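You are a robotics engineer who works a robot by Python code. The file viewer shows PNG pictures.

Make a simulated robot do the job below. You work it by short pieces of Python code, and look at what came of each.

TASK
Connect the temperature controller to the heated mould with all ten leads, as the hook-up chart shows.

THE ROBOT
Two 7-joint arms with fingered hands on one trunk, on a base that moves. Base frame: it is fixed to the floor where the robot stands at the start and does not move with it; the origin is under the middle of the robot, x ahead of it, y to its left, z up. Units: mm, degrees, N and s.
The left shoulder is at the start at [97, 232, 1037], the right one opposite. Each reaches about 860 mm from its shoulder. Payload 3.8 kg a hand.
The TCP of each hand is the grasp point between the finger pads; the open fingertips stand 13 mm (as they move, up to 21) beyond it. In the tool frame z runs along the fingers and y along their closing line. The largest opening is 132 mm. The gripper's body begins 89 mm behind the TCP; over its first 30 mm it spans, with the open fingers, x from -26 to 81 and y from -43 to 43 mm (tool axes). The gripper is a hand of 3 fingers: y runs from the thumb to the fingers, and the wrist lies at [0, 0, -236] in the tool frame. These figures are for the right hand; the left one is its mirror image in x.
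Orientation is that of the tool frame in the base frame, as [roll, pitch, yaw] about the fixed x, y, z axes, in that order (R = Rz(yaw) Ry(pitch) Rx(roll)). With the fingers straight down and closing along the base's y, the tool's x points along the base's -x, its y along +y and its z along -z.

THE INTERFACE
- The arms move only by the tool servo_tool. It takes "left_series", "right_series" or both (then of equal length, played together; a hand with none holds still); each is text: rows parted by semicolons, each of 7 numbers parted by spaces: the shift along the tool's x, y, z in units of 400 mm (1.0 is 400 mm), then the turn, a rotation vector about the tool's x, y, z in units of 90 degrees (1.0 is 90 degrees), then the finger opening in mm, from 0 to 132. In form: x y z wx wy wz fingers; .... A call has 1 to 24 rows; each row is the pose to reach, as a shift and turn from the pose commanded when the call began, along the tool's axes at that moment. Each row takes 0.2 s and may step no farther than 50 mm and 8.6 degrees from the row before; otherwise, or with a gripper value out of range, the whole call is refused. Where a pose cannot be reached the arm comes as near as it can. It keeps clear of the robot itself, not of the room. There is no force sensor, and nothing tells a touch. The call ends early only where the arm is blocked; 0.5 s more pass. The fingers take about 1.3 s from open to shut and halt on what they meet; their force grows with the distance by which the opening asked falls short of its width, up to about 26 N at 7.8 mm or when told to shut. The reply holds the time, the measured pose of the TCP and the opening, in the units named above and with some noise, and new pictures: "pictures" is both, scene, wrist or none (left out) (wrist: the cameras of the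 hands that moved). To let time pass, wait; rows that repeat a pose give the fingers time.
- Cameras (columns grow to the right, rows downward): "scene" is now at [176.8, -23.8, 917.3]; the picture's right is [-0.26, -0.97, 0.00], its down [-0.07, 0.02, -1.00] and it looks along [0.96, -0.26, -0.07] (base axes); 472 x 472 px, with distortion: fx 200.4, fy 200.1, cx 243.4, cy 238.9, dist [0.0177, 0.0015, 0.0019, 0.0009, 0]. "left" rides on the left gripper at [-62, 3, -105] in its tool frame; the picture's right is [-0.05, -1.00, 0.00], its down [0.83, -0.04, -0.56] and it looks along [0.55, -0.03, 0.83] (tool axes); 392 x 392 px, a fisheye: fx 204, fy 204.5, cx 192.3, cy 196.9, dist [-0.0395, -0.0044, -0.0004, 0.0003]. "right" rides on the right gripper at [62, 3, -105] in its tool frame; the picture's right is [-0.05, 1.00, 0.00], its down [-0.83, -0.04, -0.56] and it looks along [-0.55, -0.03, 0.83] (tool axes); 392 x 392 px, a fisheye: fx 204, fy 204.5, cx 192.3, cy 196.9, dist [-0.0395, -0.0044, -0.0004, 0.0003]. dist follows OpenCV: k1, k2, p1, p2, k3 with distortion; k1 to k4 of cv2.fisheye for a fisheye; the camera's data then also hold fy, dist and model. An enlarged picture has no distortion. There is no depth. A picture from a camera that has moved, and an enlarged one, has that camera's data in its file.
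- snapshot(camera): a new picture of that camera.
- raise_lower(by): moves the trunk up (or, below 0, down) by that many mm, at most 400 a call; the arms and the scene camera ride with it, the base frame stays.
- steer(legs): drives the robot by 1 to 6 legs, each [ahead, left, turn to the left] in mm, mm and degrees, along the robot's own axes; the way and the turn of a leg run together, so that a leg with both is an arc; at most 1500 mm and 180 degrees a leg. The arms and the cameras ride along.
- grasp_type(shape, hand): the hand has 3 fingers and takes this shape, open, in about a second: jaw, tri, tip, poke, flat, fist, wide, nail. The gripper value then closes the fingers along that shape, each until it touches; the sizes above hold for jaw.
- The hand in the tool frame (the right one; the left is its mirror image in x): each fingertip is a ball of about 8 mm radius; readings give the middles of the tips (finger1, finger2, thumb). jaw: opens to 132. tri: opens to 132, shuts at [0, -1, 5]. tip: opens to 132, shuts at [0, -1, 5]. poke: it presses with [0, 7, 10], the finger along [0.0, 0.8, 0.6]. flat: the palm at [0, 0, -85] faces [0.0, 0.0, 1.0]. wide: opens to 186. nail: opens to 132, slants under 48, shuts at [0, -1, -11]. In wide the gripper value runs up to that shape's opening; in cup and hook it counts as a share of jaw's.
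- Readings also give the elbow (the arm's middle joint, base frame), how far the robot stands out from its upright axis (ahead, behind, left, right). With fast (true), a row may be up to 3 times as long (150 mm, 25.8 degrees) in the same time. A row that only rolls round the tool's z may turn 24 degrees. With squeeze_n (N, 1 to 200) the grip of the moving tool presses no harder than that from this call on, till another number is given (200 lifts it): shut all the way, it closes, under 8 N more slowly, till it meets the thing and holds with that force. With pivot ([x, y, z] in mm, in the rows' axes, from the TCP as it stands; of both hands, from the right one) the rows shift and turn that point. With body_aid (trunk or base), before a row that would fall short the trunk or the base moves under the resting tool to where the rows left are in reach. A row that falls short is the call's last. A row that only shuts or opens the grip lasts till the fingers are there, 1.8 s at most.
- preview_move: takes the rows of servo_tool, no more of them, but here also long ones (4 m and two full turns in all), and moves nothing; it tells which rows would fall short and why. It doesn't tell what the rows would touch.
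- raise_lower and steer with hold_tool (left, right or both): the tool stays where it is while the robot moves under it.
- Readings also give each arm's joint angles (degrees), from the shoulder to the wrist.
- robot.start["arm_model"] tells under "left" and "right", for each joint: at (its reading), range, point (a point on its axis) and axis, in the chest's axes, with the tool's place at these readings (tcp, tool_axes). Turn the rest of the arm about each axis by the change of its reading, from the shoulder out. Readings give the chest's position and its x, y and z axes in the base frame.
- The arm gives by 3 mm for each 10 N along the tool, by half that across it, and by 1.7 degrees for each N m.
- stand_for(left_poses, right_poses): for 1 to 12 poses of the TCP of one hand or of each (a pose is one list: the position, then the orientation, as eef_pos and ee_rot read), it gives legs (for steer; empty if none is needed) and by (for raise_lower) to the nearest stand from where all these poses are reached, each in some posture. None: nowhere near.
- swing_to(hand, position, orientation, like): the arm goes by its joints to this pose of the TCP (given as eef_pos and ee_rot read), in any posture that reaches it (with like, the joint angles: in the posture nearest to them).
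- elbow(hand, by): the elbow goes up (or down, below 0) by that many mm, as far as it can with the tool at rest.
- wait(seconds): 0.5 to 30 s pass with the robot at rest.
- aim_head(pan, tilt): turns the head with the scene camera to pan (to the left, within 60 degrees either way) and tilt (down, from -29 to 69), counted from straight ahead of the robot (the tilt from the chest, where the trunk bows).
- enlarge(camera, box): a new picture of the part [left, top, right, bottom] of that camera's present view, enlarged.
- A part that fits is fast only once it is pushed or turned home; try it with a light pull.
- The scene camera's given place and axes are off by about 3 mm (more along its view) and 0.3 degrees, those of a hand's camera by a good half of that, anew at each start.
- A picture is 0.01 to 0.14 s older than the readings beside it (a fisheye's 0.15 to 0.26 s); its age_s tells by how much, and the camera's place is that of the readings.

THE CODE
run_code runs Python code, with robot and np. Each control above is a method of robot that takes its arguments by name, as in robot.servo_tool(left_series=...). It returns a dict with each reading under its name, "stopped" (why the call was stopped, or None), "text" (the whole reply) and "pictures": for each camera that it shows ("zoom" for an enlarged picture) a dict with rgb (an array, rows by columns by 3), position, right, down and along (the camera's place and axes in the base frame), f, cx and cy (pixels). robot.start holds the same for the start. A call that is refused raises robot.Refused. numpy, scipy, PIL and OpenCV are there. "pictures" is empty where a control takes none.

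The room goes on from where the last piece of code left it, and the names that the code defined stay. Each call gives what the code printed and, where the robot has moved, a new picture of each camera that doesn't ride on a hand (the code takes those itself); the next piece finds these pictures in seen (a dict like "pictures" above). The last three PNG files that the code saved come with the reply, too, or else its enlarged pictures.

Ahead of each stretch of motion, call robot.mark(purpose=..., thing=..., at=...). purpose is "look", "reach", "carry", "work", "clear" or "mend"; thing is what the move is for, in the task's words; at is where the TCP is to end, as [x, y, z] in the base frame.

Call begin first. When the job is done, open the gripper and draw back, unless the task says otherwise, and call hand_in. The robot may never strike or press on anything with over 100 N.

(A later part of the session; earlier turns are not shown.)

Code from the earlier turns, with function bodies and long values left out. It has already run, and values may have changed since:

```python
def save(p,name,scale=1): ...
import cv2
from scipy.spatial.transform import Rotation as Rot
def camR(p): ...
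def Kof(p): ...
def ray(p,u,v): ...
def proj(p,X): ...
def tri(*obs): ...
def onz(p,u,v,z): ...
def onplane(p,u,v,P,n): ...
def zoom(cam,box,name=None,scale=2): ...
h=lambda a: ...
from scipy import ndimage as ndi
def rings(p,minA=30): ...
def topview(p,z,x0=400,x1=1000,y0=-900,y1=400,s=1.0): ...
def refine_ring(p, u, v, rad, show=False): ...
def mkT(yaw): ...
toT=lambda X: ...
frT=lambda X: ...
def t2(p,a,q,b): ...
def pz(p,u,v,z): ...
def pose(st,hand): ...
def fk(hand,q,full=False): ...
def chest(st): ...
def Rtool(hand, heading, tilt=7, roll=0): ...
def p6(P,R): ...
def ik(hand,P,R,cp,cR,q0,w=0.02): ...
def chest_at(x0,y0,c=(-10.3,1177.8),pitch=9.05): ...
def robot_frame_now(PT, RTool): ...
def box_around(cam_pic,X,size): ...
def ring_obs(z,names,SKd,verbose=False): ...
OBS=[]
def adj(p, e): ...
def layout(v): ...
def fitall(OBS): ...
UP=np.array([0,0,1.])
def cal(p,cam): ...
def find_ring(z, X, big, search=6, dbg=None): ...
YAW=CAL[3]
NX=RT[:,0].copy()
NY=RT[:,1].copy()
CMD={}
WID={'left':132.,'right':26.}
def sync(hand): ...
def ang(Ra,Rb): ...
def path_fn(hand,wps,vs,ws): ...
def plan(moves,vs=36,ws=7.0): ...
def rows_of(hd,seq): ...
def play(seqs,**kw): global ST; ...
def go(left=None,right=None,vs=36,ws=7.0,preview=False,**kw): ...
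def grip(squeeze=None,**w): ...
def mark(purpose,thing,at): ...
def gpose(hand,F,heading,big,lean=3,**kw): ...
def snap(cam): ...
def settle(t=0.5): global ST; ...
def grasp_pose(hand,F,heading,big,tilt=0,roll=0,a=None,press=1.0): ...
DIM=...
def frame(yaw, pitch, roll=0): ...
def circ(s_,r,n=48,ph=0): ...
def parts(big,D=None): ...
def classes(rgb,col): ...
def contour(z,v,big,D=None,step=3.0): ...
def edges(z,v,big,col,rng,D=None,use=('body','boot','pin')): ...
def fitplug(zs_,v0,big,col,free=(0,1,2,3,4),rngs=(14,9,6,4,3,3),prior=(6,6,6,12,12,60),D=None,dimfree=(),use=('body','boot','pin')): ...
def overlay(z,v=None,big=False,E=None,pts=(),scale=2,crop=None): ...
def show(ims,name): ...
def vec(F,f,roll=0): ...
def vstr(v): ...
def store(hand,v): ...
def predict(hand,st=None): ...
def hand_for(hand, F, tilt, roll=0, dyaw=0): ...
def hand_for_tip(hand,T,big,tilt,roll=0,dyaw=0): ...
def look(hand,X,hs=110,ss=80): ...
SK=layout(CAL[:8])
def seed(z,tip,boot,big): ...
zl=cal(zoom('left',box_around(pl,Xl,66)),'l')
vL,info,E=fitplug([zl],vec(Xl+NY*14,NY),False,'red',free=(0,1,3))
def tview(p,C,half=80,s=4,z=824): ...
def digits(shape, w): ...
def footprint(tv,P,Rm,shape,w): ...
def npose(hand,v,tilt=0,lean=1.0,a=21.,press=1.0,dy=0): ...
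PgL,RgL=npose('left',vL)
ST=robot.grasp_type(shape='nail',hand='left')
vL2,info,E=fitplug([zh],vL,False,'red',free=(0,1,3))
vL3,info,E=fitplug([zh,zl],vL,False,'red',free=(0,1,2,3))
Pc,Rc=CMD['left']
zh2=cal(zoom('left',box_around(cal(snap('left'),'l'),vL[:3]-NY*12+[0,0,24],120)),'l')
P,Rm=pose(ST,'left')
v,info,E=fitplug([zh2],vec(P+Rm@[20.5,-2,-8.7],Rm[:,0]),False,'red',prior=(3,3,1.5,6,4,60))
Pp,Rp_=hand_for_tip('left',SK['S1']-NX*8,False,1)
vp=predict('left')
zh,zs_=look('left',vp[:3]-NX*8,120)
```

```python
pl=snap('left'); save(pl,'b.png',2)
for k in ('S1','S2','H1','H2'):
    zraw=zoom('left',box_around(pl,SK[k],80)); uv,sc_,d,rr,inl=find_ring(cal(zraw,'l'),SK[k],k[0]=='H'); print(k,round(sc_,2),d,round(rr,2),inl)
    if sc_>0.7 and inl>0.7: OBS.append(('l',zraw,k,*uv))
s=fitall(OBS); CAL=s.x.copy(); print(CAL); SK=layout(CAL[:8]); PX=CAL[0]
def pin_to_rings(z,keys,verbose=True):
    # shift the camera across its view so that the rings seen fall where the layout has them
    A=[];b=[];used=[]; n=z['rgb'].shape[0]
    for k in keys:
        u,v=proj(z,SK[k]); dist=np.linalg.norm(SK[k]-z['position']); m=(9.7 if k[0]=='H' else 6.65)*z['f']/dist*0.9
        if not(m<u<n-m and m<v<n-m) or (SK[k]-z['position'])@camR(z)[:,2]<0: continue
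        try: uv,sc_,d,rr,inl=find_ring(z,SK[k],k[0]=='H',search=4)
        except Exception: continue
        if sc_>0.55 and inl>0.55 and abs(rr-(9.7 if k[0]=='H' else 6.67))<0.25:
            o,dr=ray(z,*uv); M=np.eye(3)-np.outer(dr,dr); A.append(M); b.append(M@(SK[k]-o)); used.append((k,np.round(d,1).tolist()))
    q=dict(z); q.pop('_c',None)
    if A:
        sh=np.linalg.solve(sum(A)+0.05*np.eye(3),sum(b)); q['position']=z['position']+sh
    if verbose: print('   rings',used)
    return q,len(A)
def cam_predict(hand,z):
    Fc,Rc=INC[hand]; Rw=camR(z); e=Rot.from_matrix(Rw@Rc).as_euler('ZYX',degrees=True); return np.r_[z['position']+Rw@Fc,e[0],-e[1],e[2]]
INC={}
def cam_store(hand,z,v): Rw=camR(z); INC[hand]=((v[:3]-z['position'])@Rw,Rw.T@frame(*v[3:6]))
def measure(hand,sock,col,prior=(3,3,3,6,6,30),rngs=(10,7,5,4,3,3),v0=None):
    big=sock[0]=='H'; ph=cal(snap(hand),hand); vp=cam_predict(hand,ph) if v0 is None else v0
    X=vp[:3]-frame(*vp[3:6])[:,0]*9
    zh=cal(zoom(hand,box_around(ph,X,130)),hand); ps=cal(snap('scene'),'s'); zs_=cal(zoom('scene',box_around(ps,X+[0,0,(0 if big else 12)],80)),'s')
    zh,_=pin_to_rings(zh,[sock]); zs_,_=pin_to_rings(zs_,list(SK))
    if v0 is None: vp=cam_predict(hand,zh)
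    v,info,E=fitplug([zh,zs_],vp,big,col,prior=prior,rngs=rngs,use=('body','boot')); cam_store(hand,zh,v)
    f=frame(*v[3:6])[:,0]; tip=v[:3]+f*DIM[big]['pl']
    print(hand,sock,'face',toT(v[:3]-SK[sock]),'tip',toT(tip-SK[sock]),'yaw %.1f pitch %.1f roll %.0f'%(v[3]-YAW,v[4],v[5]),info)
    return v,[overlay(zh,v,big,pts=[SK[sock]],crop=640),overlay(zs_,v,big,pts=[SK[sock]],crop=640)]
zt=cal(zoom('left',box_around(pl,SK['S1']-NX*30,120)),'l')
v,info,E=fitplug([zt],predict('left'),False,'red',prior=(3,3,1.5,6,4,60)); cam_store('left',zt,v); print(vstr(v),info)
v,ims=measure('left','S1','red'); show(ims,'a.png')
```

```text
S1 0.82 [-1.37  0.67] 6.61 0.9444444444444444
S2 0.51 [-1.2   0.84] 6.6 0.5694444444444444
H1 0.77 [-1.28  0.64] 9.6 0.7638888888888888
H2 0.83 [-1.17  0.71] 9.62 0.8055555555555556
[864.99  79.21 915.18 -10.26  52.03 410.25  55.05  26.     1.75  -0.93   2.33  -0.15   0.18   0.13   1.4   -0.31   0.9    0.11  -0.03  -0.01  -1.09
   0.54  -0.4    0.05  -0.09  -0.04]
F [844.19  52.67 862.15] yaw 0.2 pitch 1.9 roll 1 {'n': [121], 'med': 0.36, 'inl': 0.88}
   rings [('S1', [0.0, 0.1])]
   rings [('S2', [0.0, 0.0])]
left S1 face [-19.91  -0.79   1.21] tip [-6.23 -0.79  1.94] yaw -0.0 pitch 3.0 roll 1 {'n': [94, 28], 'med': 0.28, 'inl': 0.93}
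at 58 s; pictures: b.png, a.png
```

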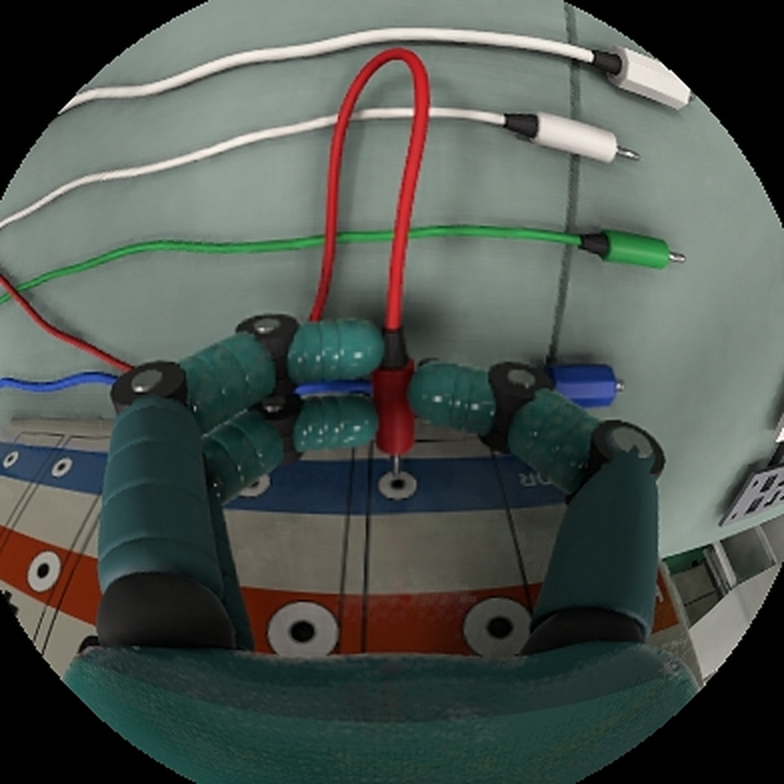

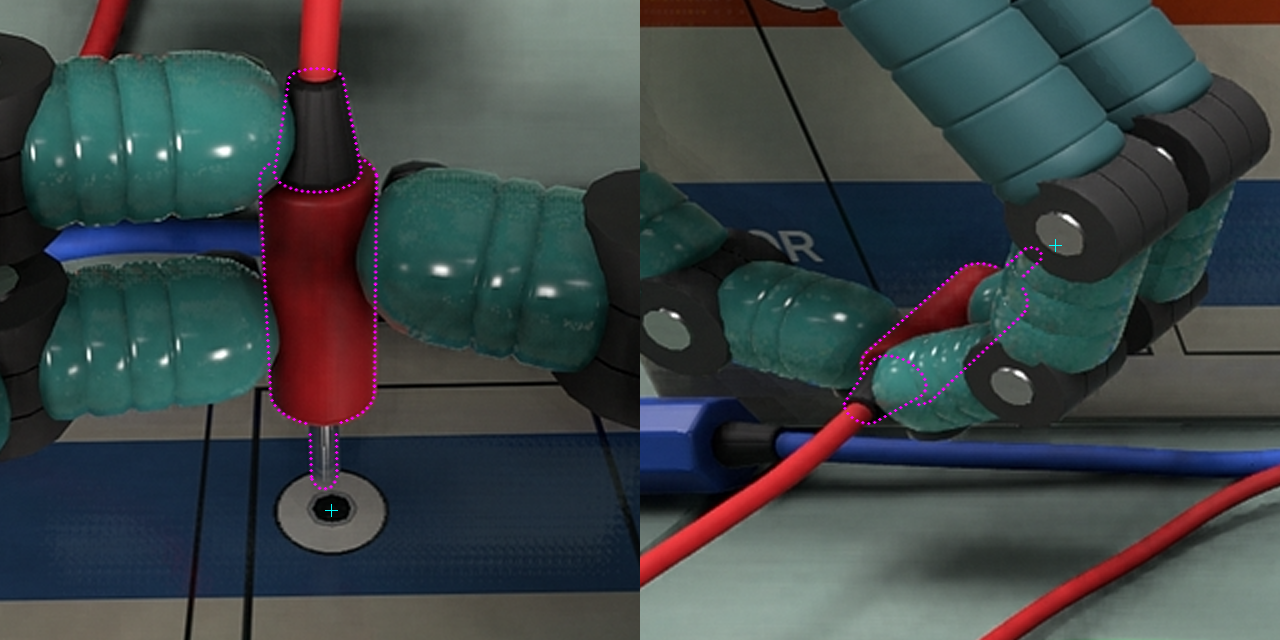

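```python
def nudge(hand,dT,dtilt=0,dyaw=0,about=None):
    # shift in bench axes; turn about a point (the pin lifts for dtilt>0, as the wrist leans back)
    P,Rm=CMD[hand]; Q=mkT(dyaw)@Rot.from_rotvec(-NY*np.radians(dtilt)).as_matrix()
    if about is not None:
        c=about+(P-pose(ST,hand)[0]); P=c+Q@(P-c)
    return P+frT(dT),Q@Rm
mark('work','left plug of the thin red lead into sensor socket 1',CMD['left'][0]+NX*20)
go(left=[(*nudge('left',[5.0,0.8,-1.9]),0,3)]); settle()
v,ims=measure('left','S1','red',rngs=(6,4,3,3)); show(ims,'a.png')
```

```text
left n 2 t 58.3 T [828.94  51.84 849.4 ] err [-0.83 -0.45  0.28] rot [-0.19  0.12 -0.13] w 5.9
  left T [829.06  51.76 849.4 ] err [-0.71 -0.53  0.28] rot [-0.19  0.12 -0.13] w 5.9 [[-12.0, 10.4, -9.8], [12.0, 10.8, -11.2], [0.2, -13.8, -11.8]]
  right T [ 822.17 -406.    866.7 ] err [-0.21 -0.7  -0.53] rot [ 0.3  -0.09 -0.48] w 0.2 [[12.8, 3.9, 4.7], [-11.6, 3.0, 4.7], [0.1, -6.2, 3.4]]
   rings [('S1', [0.6, -1.2])]
   rings [('H1', [0.0, 0.1]), ('S2', [0.0, 0.1])]
left S1 face [-15.17  -0.19  -1.04] tip [-1.5  -0.14 -0.19] yaw 0.2 pitch 3.6 roll 1 {'n': [87, 23], 'med': 0.46, 'inl': 0.94}
at 59 s; pictures: scene, a.png
```

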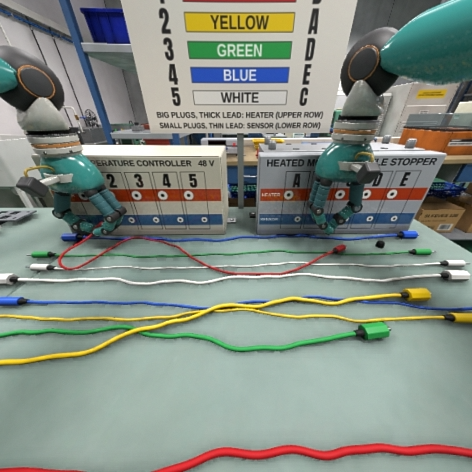

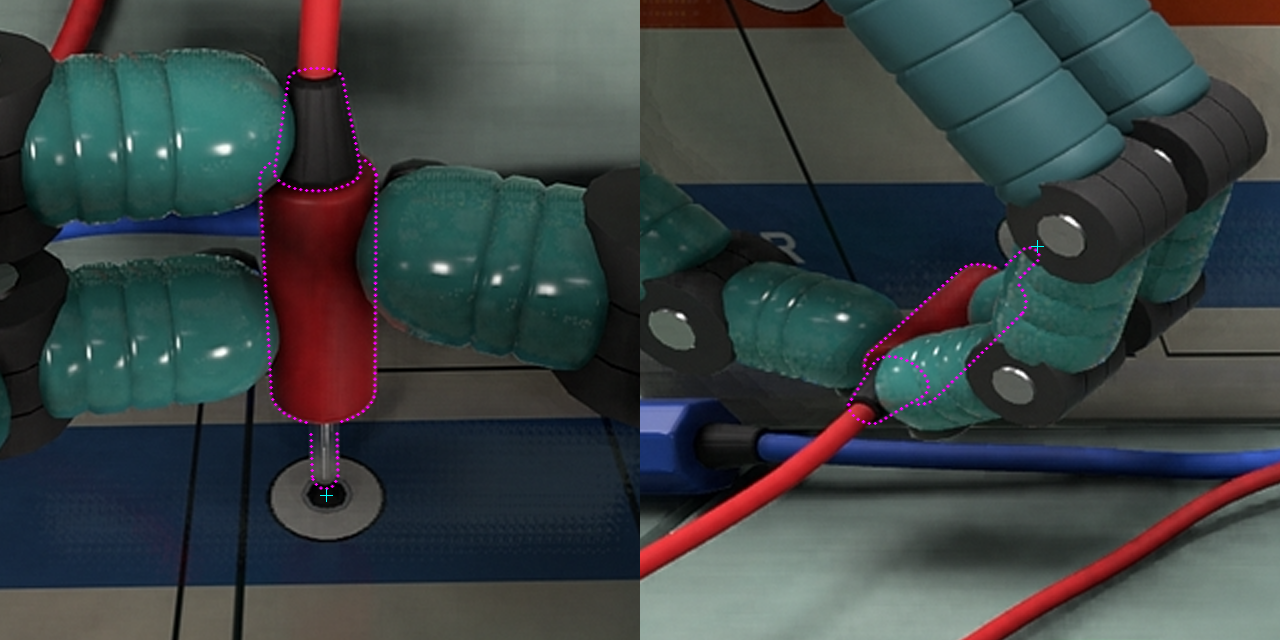

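```python
go(left=[(*nudge('left',[9.0,0.1,0.7]),0,3)]); settle()
v,ims=measure('left','S1','red',rngs=(8,5,3,3)); show(ims,'a.png'); print(INC['left'][0])
```

```text
left n 4 t 59.9 T [837.49  50.65 850.2 ] err [-1.28 -1.74  0.38] rot [-0.19  0.12 -0.03] w 5.9
  left T [837.57  50.76 850.3 ] err [-1.2  -1.63  0.48] rot [-0.19  0.12 -0.03] w 6.1 [[-11.8, 10.2, -10.7], [12.0, 10.8, -11.2], [0.2, -13.8, -11.8]]
  right T [ 821.96 -405.94  866.9 ] err [-0.42 -0.64 -0.33] rot [ 0.3  -0.09 -0.48] w 0.2 [[12.8, 3.9, 4.7], [-11.6, 3.0, 4.7], [0.1, -6.2, 3.4]]
   rings []
   rings [('H1', [0.1, 0.0]), ('S2', [0.0, -0.0]), ('H3', [0.0, -0.0])]
left S1 face [-6.41 -1.09  0.67] tip [ 7.26 -0.86  1.5 ] yaw 0.9 pitch 3.5 roll 1 {'n': [83, 27], 'med': 0.42, 'inl': 0.83}
[  3.45  15.05 124.28]
at 60 s; pictures: scene, a.png
```

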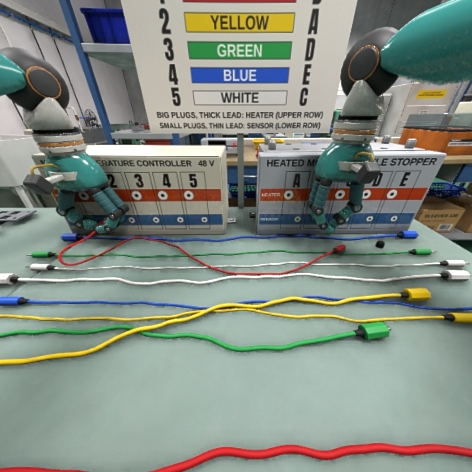

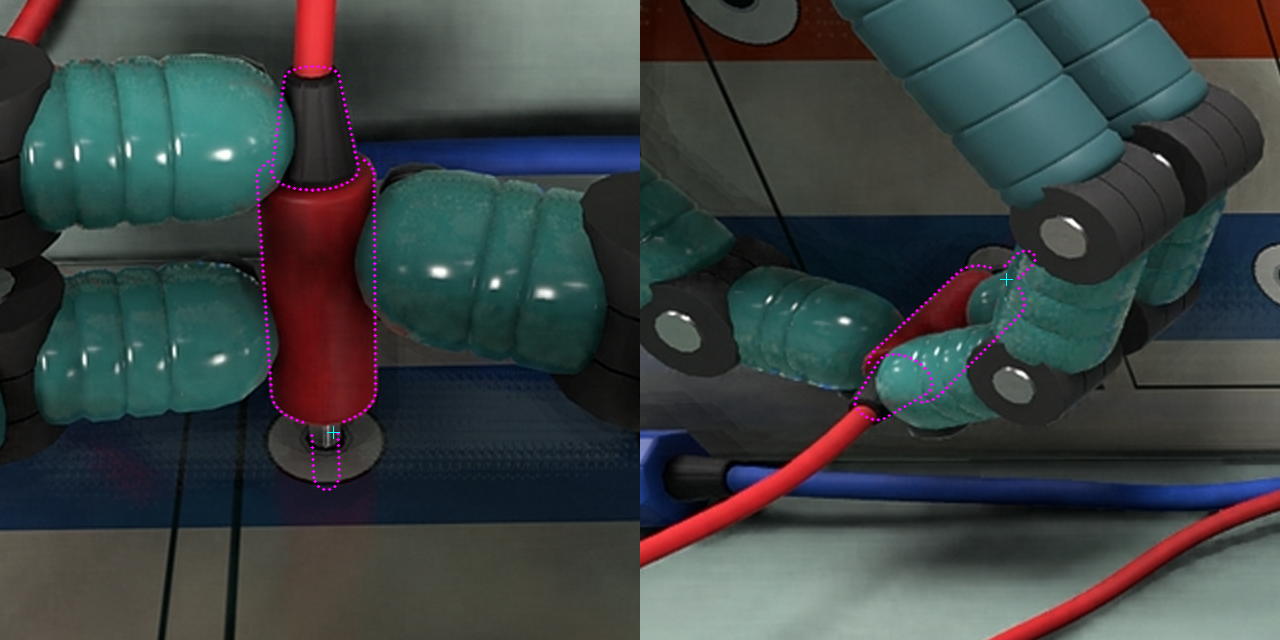

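```python
go(left=[(*nudge('left',[7.5,0,0],dtilt=3.0,about=v[:3]-NX*14),0,3)]); settle()
v,ims=measure('left','S1','red',rngs=(8,5,3,3)); show(ims,'a.png'); print(INC['left'][0])
```

```text
left n 3 t 61.4 T [844.06  50.82 849.7 ] err [-2.76 -1.57  0.23] rot [0.07 0.19 0.19] w 6.4
  left T [844.59  50.72 849.9 ] err [-2.23 -1.68  0.43] rot [0.07 0.19 0.19] w 6.3 [[-11.8, 10.2, -10.7], [12.0, 10.0, -11.0], [0.2, -13.8, -11.8]]
  right T [ 821.08 -405.59  868.  ] err [-1.3  -0.29  0.77] rot [ 0.3  -0.09 -0.48] w 0.2 [[12.8, 3.9, 4.7], [-11.6, 3.0, 4.7], [0.1, -6.2, 3.4]]
   rings []
   rings [('H1', [0.0, 0.1]), ('S2', [-0.0, 0.0]), ('H3', [-0.0, 0.1])]
left S1 face [-3.73  0.78 -0.49] tip [9.94 0.89 0.43] yaw 0.5 pitch 3.8 roll 1 {'n': [82, 27], 'med': 0.51, 'inl': 0.77}
[  3.59  11.99 124.83]
at 62 s; pictures: scene, a.png
```

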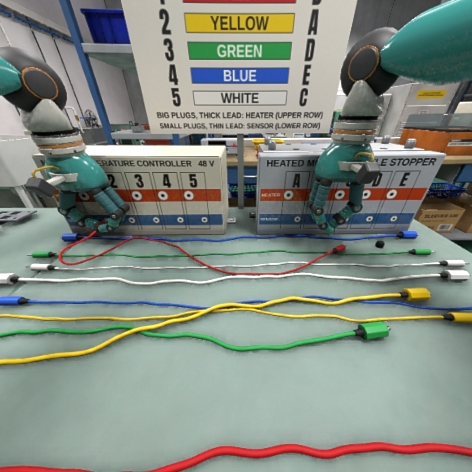

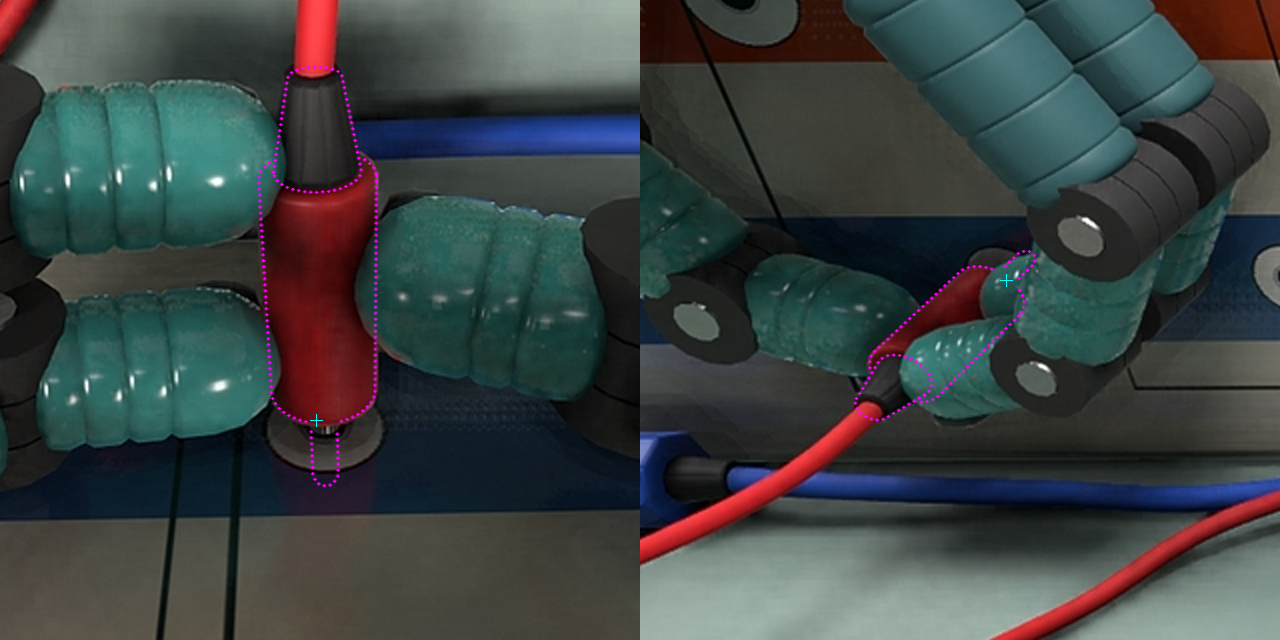

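```python
mark('work','left plug of the thin red lead pressed home',CMD['left'][0])
grip(left=15)
go(left=[(*nudge('left',[-7.5,0.3,-0.8]),15,4)]); settle()
v,ims=measure('left','S1','red',v0=v,rngs=(8,5,3,3)); show(ims,'a.png'); print(INC['left'][0])
```

```text
left n 1 t 63.3 T [847.39  51.53 850.7 ] err [ 0.57 -0.86  1.23] rot [ 0.04 -0.21  0.09] w 14.2
left n 2 t 64.0 T [839.25  49.34 850.8 ] err [-0.08 -3.35  2.13] rot [-0.05 -0.11  0.08] w 14.3
  left T [839.37  49.26 850.6 ] err [ 0.04 -3.43  1.93] rot [-0.14  0.    0.07] w 14.3 [[-12.3, 15.8, -9.2], [12.5, 15.0, -10.8], [0.0, -16.7, -11.8]]
  right T [ 821.85 -406.47  868.3 ] err [-0.53 -1.16  1.07] rot [ 0.3  -0.09 -0.48] w 0.2 [[12.8, 3.9, 4.7], [-11.6, 3.0, 4.7], [0.1, -6.2, 3.4]]
   rings [('S1', [-0.2, -1.1])]
   rings [('H1', [-0.1, 0.1]), ('S2', [-0.0, 0.0]), ('H3', [-0.1, 0.1])]
left S1 face [-5.13  0.22  0.16] tip [8.56 0.18 0.62] yaw -0.2 pitch 1.9 roll 1 {'n': [134, 40], 'med': 0.33, 'inl': 0.96}
[  3.8   15.63 125.64]
at 65 s; pictures: scene, a.png
```

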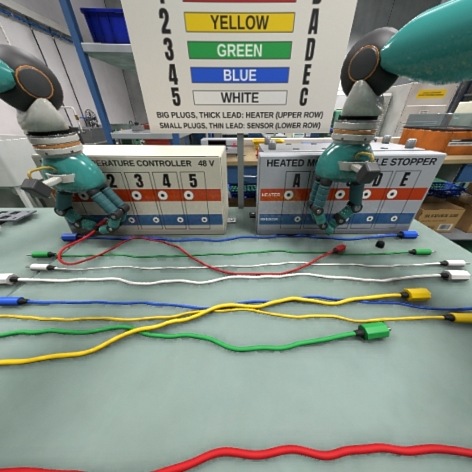

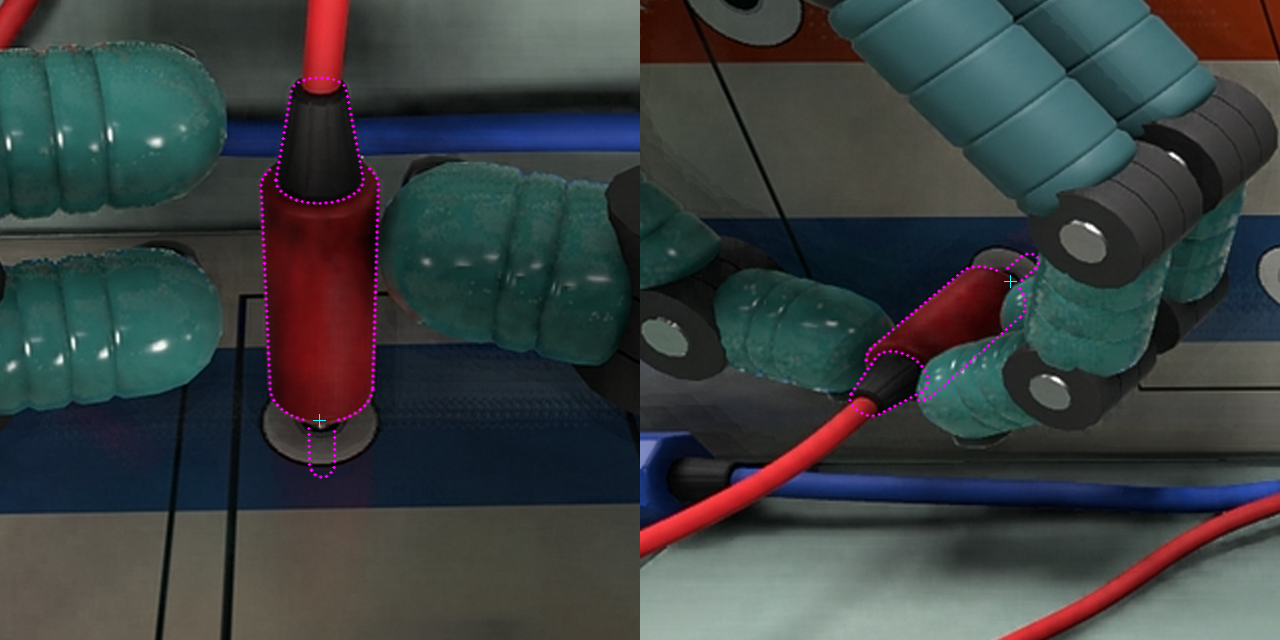

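```python
P1,R1_=nudge('left',[-2.0,1.0,-1.0])
play({'left':[(P1,R1_,15),(P1,R1_,0)]},squeeze_n=20); settle()
v,ims1=measure('left','S1','red',v0=v,rngs=(8,5,3,3)); print(INC['left'][0])
go(left=[(*nudge('left',[6.5,0,0]),0,2.5)]); settle()
v,ims=measure('left','S1','red',rngs=(10,8,5,3,3)); show(ims1,'a.png'); show(ims,'b.png'); print(INC['left'][0])
```

```text
left n 2 t 65.7 T [835.5   53.23 848.7 ] err [-1.83 -0.46  1.03] rot [-0.14  0.    0.07] w 5.9
  left T [835.5   53.23 848.9 ] err [-1.83 -0.46  1.23] rot [-0.14  0.    0.07] w 5.1 [[-12.0, 8.7, -11.0], [12.8, 10.7, -10.2], [-0.3, -12.0, -12.6]]
  right T [ 821.85 -406.47  868.4 ] err [-0.53 -1.16  1.17] rot [ 0.3  -0.09 -0.48] w 0.2 [[12.8, 3.9, 4.7], [-11.6, 3.0, 4.7], [0.1, -6.2, 3.4]]
   rings [('S1', [0.5, 0.4])]
   rings [('H1', [0.1, -0.0]), ('S2', [0.0, 0.0]), ('H3', [0.0, 0.0])]
left S1 face [-5.26  0.33  0.43] tip [8.44 0.2  0.58] yaw -0.6 pitch 0.6 roll 1 {'n': [71, 27], 'med': 0.4, 'inl': 0.89}
[  2.02  18.2  126.66]
left n 3 t 67.4 T [837.86  52.54 848.5 ] err [-5.97 -1.15  0.83] rot [0.26 0.07 0.2 ] w 5.1
  left T [837.86  52.54 848.4 ] err [-5.97 -1.15  0.73] rot [-0.03  0.09  0.18] w 5.1 [[-12.0, 8.7, -11.0], [12.8, 10.7, -10.2], [-0.3, -12.0, -12.6]]
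  right T [ 822.01 -406.23  868.  ] err [-0.37 -0.93  0.77] rot [ 0.3  -0.09 -0.48] w 0.2 [[12.8, 3.9, 4.7], [-11.6, 3.0, 4.7], [0.1, -6.2, 3.4]]
   rings [('S1', [0.2, -0.3])]
   rings [('H1', [0.1, -0.0]), ('S2', [0.1, 0.0]), ('H3', [0.0, 0.0])]
left S1 face [-4.87  0.29  0.1 ] tip [8.81 0.27 0.94] yaw -0.1 pitch 3.5 roll 1 {'n': [77, 26], 'med': 0.36, 'inl': 0.93}
[  2.16  18.34 125.68]
at 68 s; pictures: scene, a.png, b.png
```

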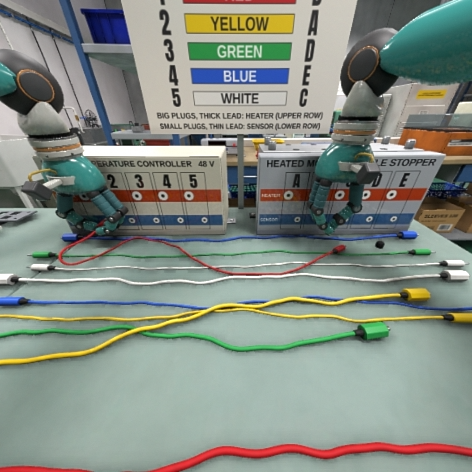

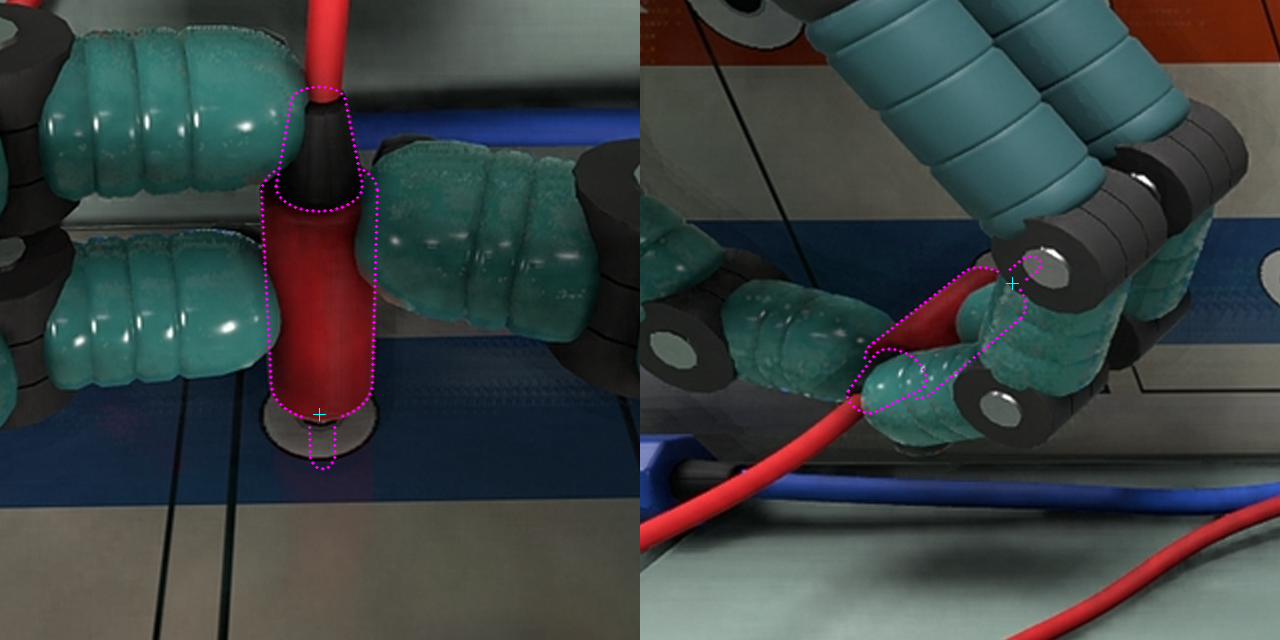

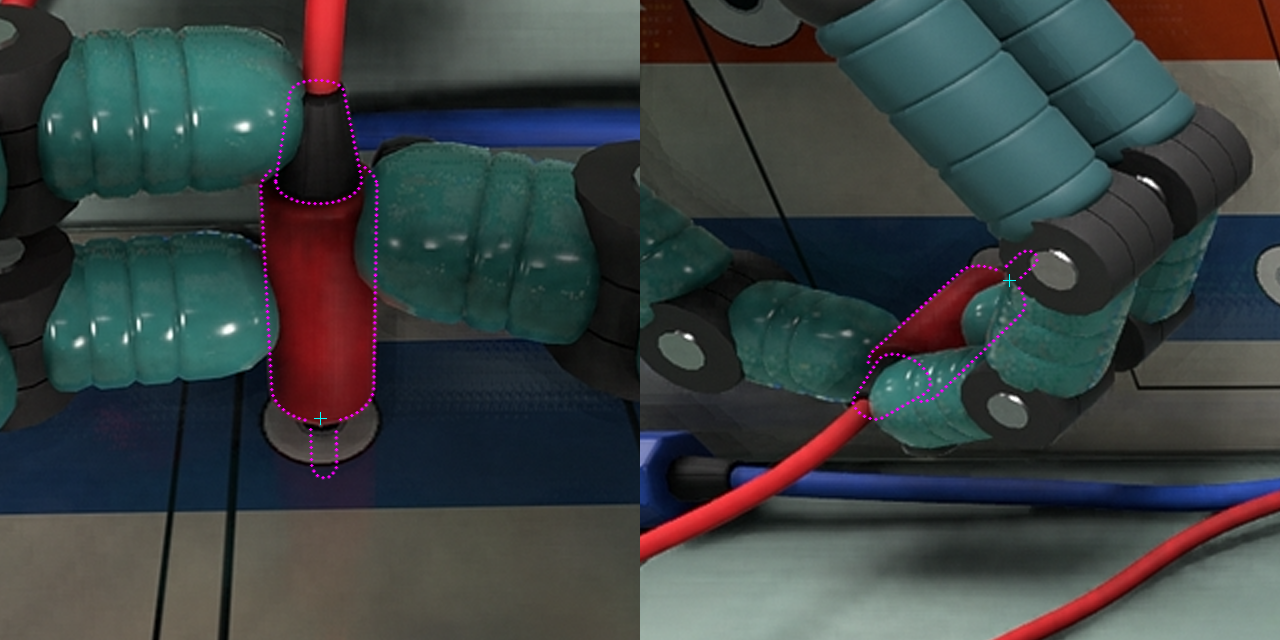

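```python
mark('work','left plug of the thin red lead, light pull',CMD['left'][0]-NX*9)
go(left=[(*nudge('left',[-5.0,0,0]),0,3)])
go(left=[(*nudge('left',[-4.0,0,0]),0,2)],squeeze_n=3); settle()
v,ims=measure('left','S1','red',v0=v,rngs=(12,8,5,3,3)); show(ims,'a.png'); print(INC['left'][0])
```

```text
left n 2 t 68.4 T [837.4   52.26 848.9 ] err [-1.42 -1.43  1.23] rot [ 0.13 -0.32 -0.  ] w 5.4
left n 2 t 69.3 T [835.79  52.17 848.1 ] err [ 0.97 -1.52  0.43] rot [ 0.03 -0.31 -0.01] w 5.2
  left T [835.51  52.02 848.3 ] err [ 0.69 -1.67  0.63] rot [ 0.03 -0.31 -0.01] w 5.1 [[-12.4, 9.9, -10.3], [11.7, 10.5, -10.1], [0.3, -13.0, -12.3]]
  right T [ 823.17 -408.16  866.7 ] err [ 0.8  -2.86 -0.53] rot [ 0.3   0.01 -0.48] w 0.2 [[12.8, 3.9, 4.7], [-11.6, 3.0, 4.7], [0.1, -6.2, 3.4]]
   rings []
   rings [('H1', [0.0, 0.1]), ('S2', [-0.0, 0.1]), ('H3', [-0.0, 0.1])]
left S1 face [-4.29 -0.07  0.26] tip [ 9.39 -0.03  0.96] yaw 0.2 pitch 3.0 roll 1 {'n': [87, 31], 'med': 0.44, 'inl': 0.86}
[  2.67  18.52 127.29]
at 70 s; pictures: scene, a.png
```

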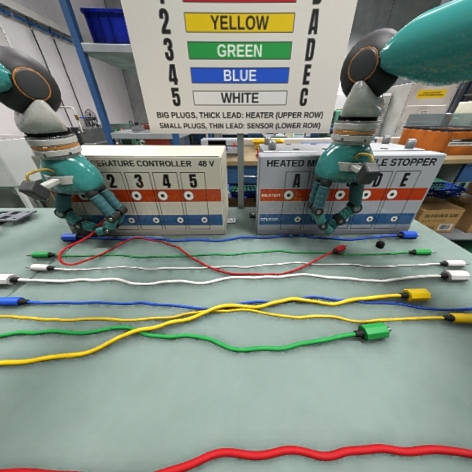

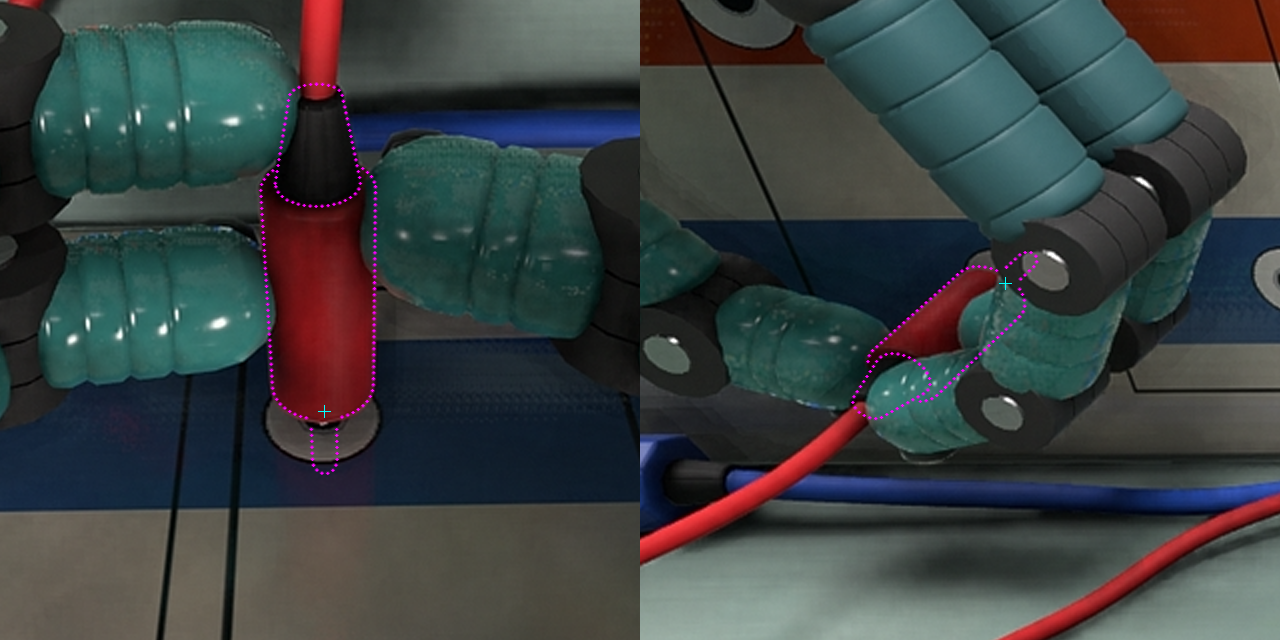

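```python
mark('work','left plug of the thin red lead pressed home',CMD['left'][0]+NX*9)
go(left=[(*nudge('left',[3.0,0,1.3]),0,3)],squeeze_n=200)
go(left=[(*nudge('left',[8.0,0,0.5]),0,2.5)]); settle()
v,ims=measure('left','S1','red',v0=v,rngs=(14,10,8,5,3,3)); show(ims,'a.png'); print(INC['left'][0])
```

```text
left n 2 t 70.4 T [835.68  52.25 848.3 ] err [-2.15 -1.44 -0.67] rot [-0.04 -0.01  0.08] w 4.5
left n 4 t 71.7 T [840.75  53.98 848.6 ] err [-5.08  0.29 -0.87] rot [ 0.06 -0.01  0.09] w 4.6
  left T [840.75  53.98 848.7 ] err [-5.08  0.29 -0.77] rot [ 0.06 -0.01  0.09] w 4.6 [[-11.9, 9.6, -10.8], [11.8, 10.1, -11.8], [-0.1, -11.4, -13.0]]
  right T [ 822.31 -406.18  868.1 ] err [-0.07 -0.88  0.87] rot [ 0.3  -0.09 -0.48] w 0.2 [[12.8, 3.9, 4.7], [-11.6, 3.0, 4.7], [0.1, -6.2, 3.4]]
   rings []
   rings [('H1', [-0.0, 0.0]), ('S2', [-0.0, -0.0]), ('H3', [-0.0, 0.0])]
left S1 face [-0.43  0.69  0.15] tip [13.27  0.58  0.54] yaw -0.4 pitch 1.6 roll 1 {'n': [70, 26], 'med': 0.38, 'inl': 0.9}
[  2.03  18.09 126.2 ]
at 72 s; pictures: scene, a.png
```

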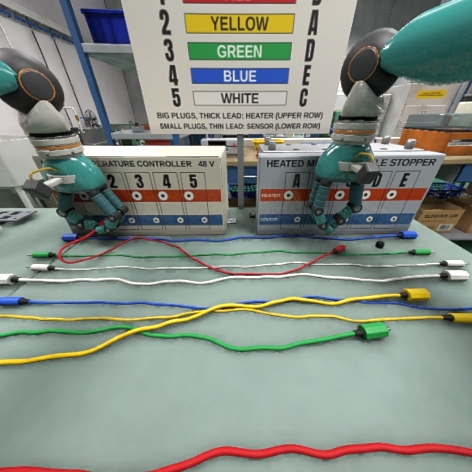

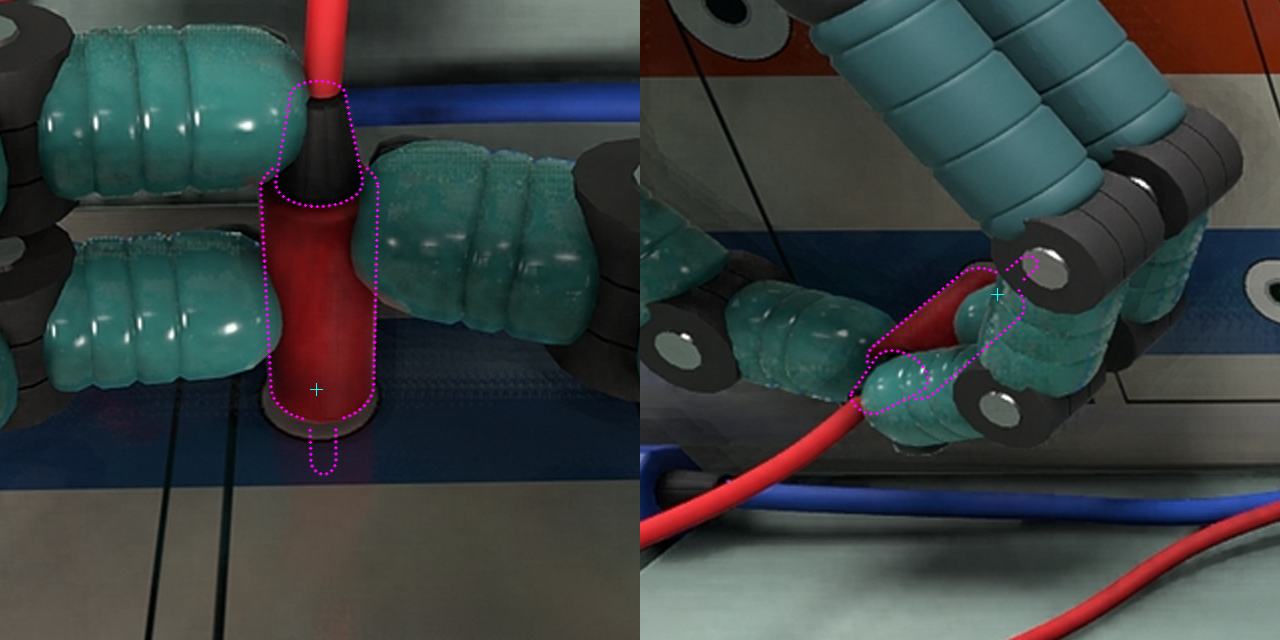

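```python
def find_ring2(z,X,big,v=None,search=3.0):
    # outer edge of a partly hidden ring; edge points behind the plug's outline or on fingers are left out
    rad=9.7 if big else 6.66; res=0.1; n=int((rad+search+3)/res)
    gq=np.arange(-n,n+1)*res; A,B=np.meshgrid(gq,gq)
    uv=proj(z,X+A.reshape(-1,1)*(-NY)+B.reshape(-1,1)*(-UP)).astype(np.float32); U,V=uv[:,0].reshape(A.shape),uv[:,1].reshape(A.shape)
    im=cv2.remap(z['rgb'],U,V,cv2.INTER_CUBIC,borderMode=cv2.BORDER_REPLICATE).astype(np.float32)
    gimg=cv2.GaussianBlur(im.min(2),(0,0),1.5)
    occ=np.zeros(z['rgb'].shape[:2],np.uint8)
    if v is not None:
        _,hl=contour(z,v,big)
        for nm in ('body','boot'): cv2.fillConvexPoly(occ,np.round(hl[nm]).astype(np.int32),1)
    occ|=classes(z['rgb'],'red')['finger'].astype(np.uint8); occ=cv2.dilate(occ,np.ones((5,5),np.uint8))
    occ=cv2.remap(occ,U,V,cv2.INTER_NEAREST,borderMode=cv2.BORDER_CONSTANT,borderValue=1)
    gy,gx=np.gradient(gimg); gx[occ>0]=0; gy[occ>0]=0; nrm=cv2.GaussianBlur(gimg,(0,0),12)+8; gx/=nrm; gy/=nrm
    a=np.linspace(0,2*np.pi,120,endpoint=False); ca,sa=np.cos(a),np.sin(a)
    def sc(c,r=rad/res):
        pts=[c[1]+r*sa,c[0]+r*ca]; return -(ndi.map_coordinates(gx,pts,order=1)*ca+ndi.map_coordinates(gy,pts,order=1)*sa)
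    ds=np.arange(-search,search+.01,0.2)/res
    best=max(((np.sqrt(np.clip(sc((n+dx,n+dy)),0,None)).sum(),dx,dy) for dx in ds for dy in ds))
    from scipy.optimize import minimize
    c=minimize(lambda c:-np.clip(sc(c),0,None).sum(),[n+best[1],n+best[2]],method='Nelder-Mead',options=dict(initial_simplex=np.array([[0,0],[1,0],[0,1]])+[n+best[1],n+best[2]],xatol=0.1)).x
    d=(c-n)*res; frac=float(np.mean(sc(c)>0.04))
    return proj(z,X-d[0]*NY-d[1]*UP),d,frac
def pin_hand(z,sock,v,verbose=True):
    uv,d,frac=find_ring2(z,SK[sock],sock[0]=='H',v); q=dict(z); q.pop('_c',None); sh=np.zeros(3)
    if frac>0.15:
        o,dr=ray(z,*uv); sh=(np.eye(3)-np.outer(dr,dr))@(SK[sock]-o); q['position']=z['position']+sh
    if verbose: print('   ring',sock,d,round(frac,2))
    return q,sh
def measure(hand,sock,col,prior=(3,3,3,6,6,30),rngs=(8,5,4,3,3),v0=None):
    big=sock[0]=='H'; ph=cal(snap(hand),hand); vp=cam_predict(hand,ph) if v0 is None else np.array(v0)
    X=vp[:3]-frame(*vp[3:6])[:,0]*9
    zh=cal(zoom(hand,box_around(ph,X,130)),hand); ps=cal(snap('scene'),'s'); zs_=cal(zoom('scene',box_around(ps,X+[0,0,(0 if big else 12)],80)),'s')
    v1,_,_=fitplug([zh],vp,big,col,prior=(3,3,0.7,5,1,30),rngs=(rngs[0]+4,rngs[0],4),use=('body','boot'))
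    zh,sh=pin_hand(zh,sock,v1); v1[:3]+=sh
    zs_,_=pin_to_rings(zs_,[k for k in SK if k not in DONE and k!=sock],verbose=False)
    v,info,E=fitplug([zh,zs_],v1,big,col,prior=prior,rngs=rngs,use=('body','boot')); cam_store(hand,zh,v)
    f=frame(*v[3:6])[:,0]; tip=v[:3]+f*DIM[big]['pl']
    print(hand,sock,'face',toT(v[:3]-SK[sock]),'tip',toT(tip-SK[sock]),'yaw %.1f pitch %.1f roll %.0f'%(v[3]-YAW,v[4],v[5]),info,'cam',INC[hand][0])
    return v,[overlay(zh,v,big,pts=[SK[sock]],crop=600),overlay(zs_,v,big,pts=[SK[sock]],crop=600)]
DONE=set()
v,ims=measure('left','S1','red')
zz=zoom('left',box_around(cal(snap('left'),'l'),SK['S1'],50)); zz2=zoom('scene',box_around(cal(snap('scene'),'s'),SK['S1'],40))
br=lambda im:(255*(im/255.)**0.6).astype(np.uint8)
show([br(overlay(zz,scale=1.6)),br(overlay(zz2,scale=1.33))],'a.png')
```

```text
ring S1 [-0.39 -0.75] 0.57
left S1 face [-1.35  0.27  0.26] tip [12.35  0.16  0.49] yaw -0.5 pitch 0.9 roll 1 {'n': [70, 26], 'med': 0.31, 'inl': 0.91} cam [  1.99  17.97 125.47]
at 72 s; pictures: a.png
```

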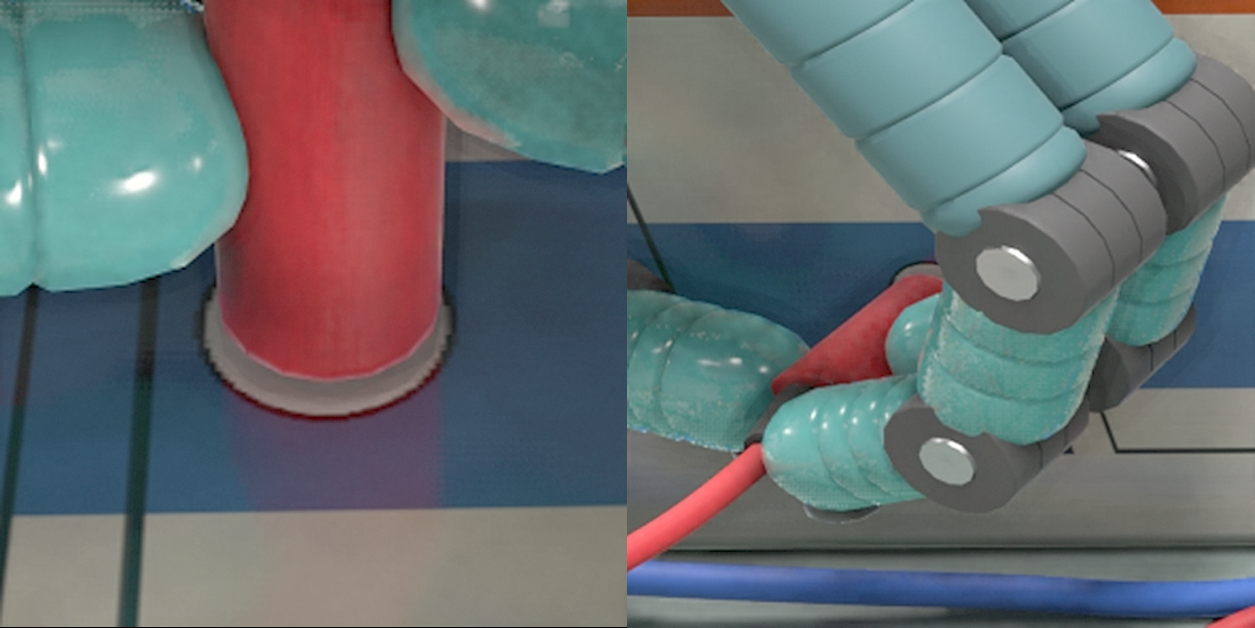

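```python
go(left=[(*nudge('left',[2.5,0,0.3]),0,1.5)]); settle()
v,ims=measure('left','S1','red'); show(ims,'a.png')
```

```text
left n 2 t 72.8 T [842.86  53.55 849.2 ] err [-5.47 -0.14 -0.57] rot [ 0.17  0.18 -0.01] w 4.6
  left T [842.86  53.55 849.2 ] err [-5.47 -0.14 -0.57] rot [ 0.17  0.18 -0.01] w 4.6 [[-11.9, 9.6, -10.8], [11.8, 10.1, -11.8], [-0.1, -11.4, -13.0]]
  right T [ 821.98 -406.04  868.3 ] err [-0.4  -0.73  1.07] rot [ 0.3  -0.09 -0.48] w 0.2 [[12.8, 3.9, 4.7], [-11.6, 3.0, 4.7], [0.1, -6.2, 3.4]]
   ring S1 [-0.05 -0.71] 0.18
left S1 face [0.24 0.15 0.99] tip [13.92  0.09  1.65] yaw -0.2 pitch 2.8 roll 1 {'n': [74, 24], 'med': 0.36, 'inl': 0.89} cam [  2.07  18.5  125.19]
at 73 s; pictures: scene, a.png
```

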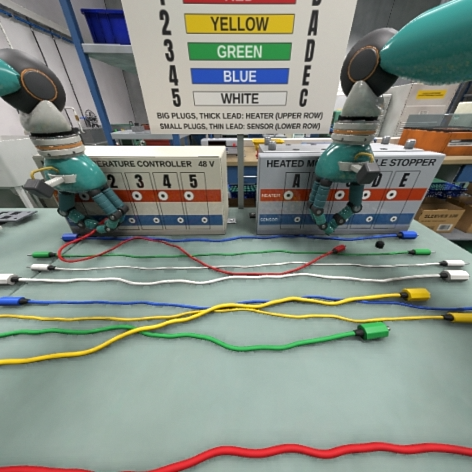

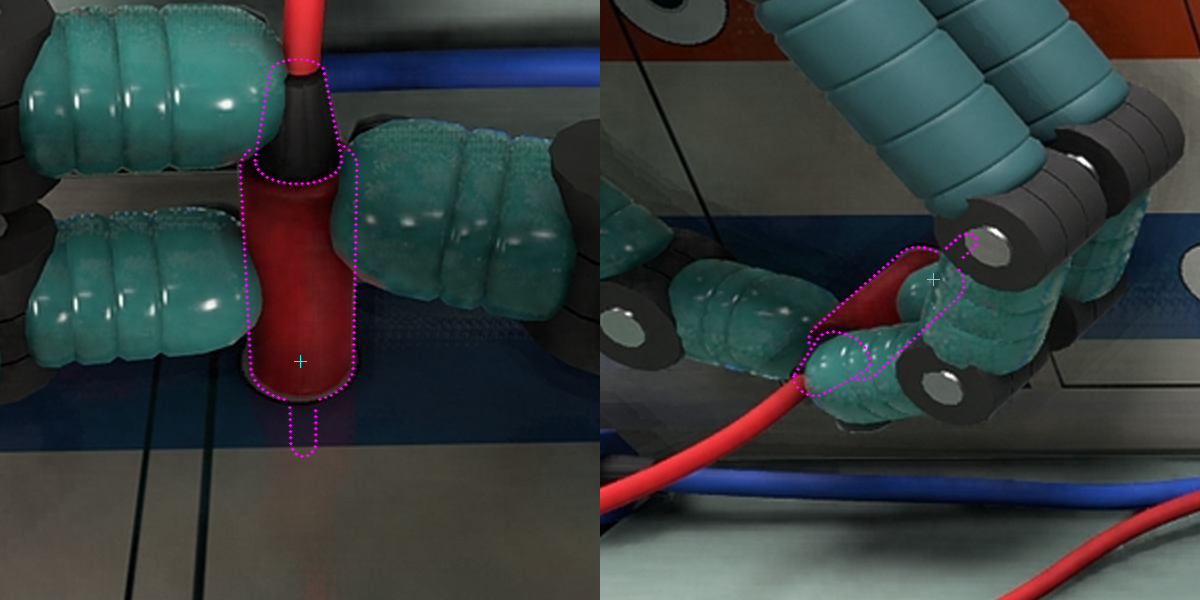

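```python
mark('work','left plug of the thin red lead, light pull',CMD['left'][0]-NX*8)
go(left=[(*nudge('left',[-8.0,0,-0.5]),0,3)],squeeze_n=3); settle()
v,ims=measure('left','S1','red',v0=v); show(ims,'a.png')
ps=cal(snap('scene'),'s'); save(ps,'b.png',2)
```

```text
left n 3 t 74.4 T [842.23  52.52 849.9 ] err [ 1.91 -1.17  0.63] rot [ 0.04 -0.21  0.09] w 4.6
  left T [842.13  52.51 850.1 ] err [ 1.81 -1.19  0.83] rot [-0.05 -0.11  0.18] w 4.3 [[-11.4, 9.5, -9.9], [11.0, 9.3, -10.2], [0.3, -12.7, -11.8]]
  right T [ 821.8  -406.17  867.9 ] err [-0.58 -0.87  0.67] rot [ 0.2   0.01 -0.28] w 0.2 [[12.8, 3.9, 4.7], [-11.6, 3.0, 4.7], [0.1, -6.2, 3.4]]
   ring S1 [-0.62 -0.2 ] 0.16
left S1 face [0.14 0.04 0.92] tip [13.82  0.12  1.49] yaw 0.3 pitch 2.4 roll 1 {'n': [85, 28], 'med': 0.35, 'inl': 0.92} cam [  2.79  18.54 125.68]
at 75 s; pictures: scene, a.png, b.png
```

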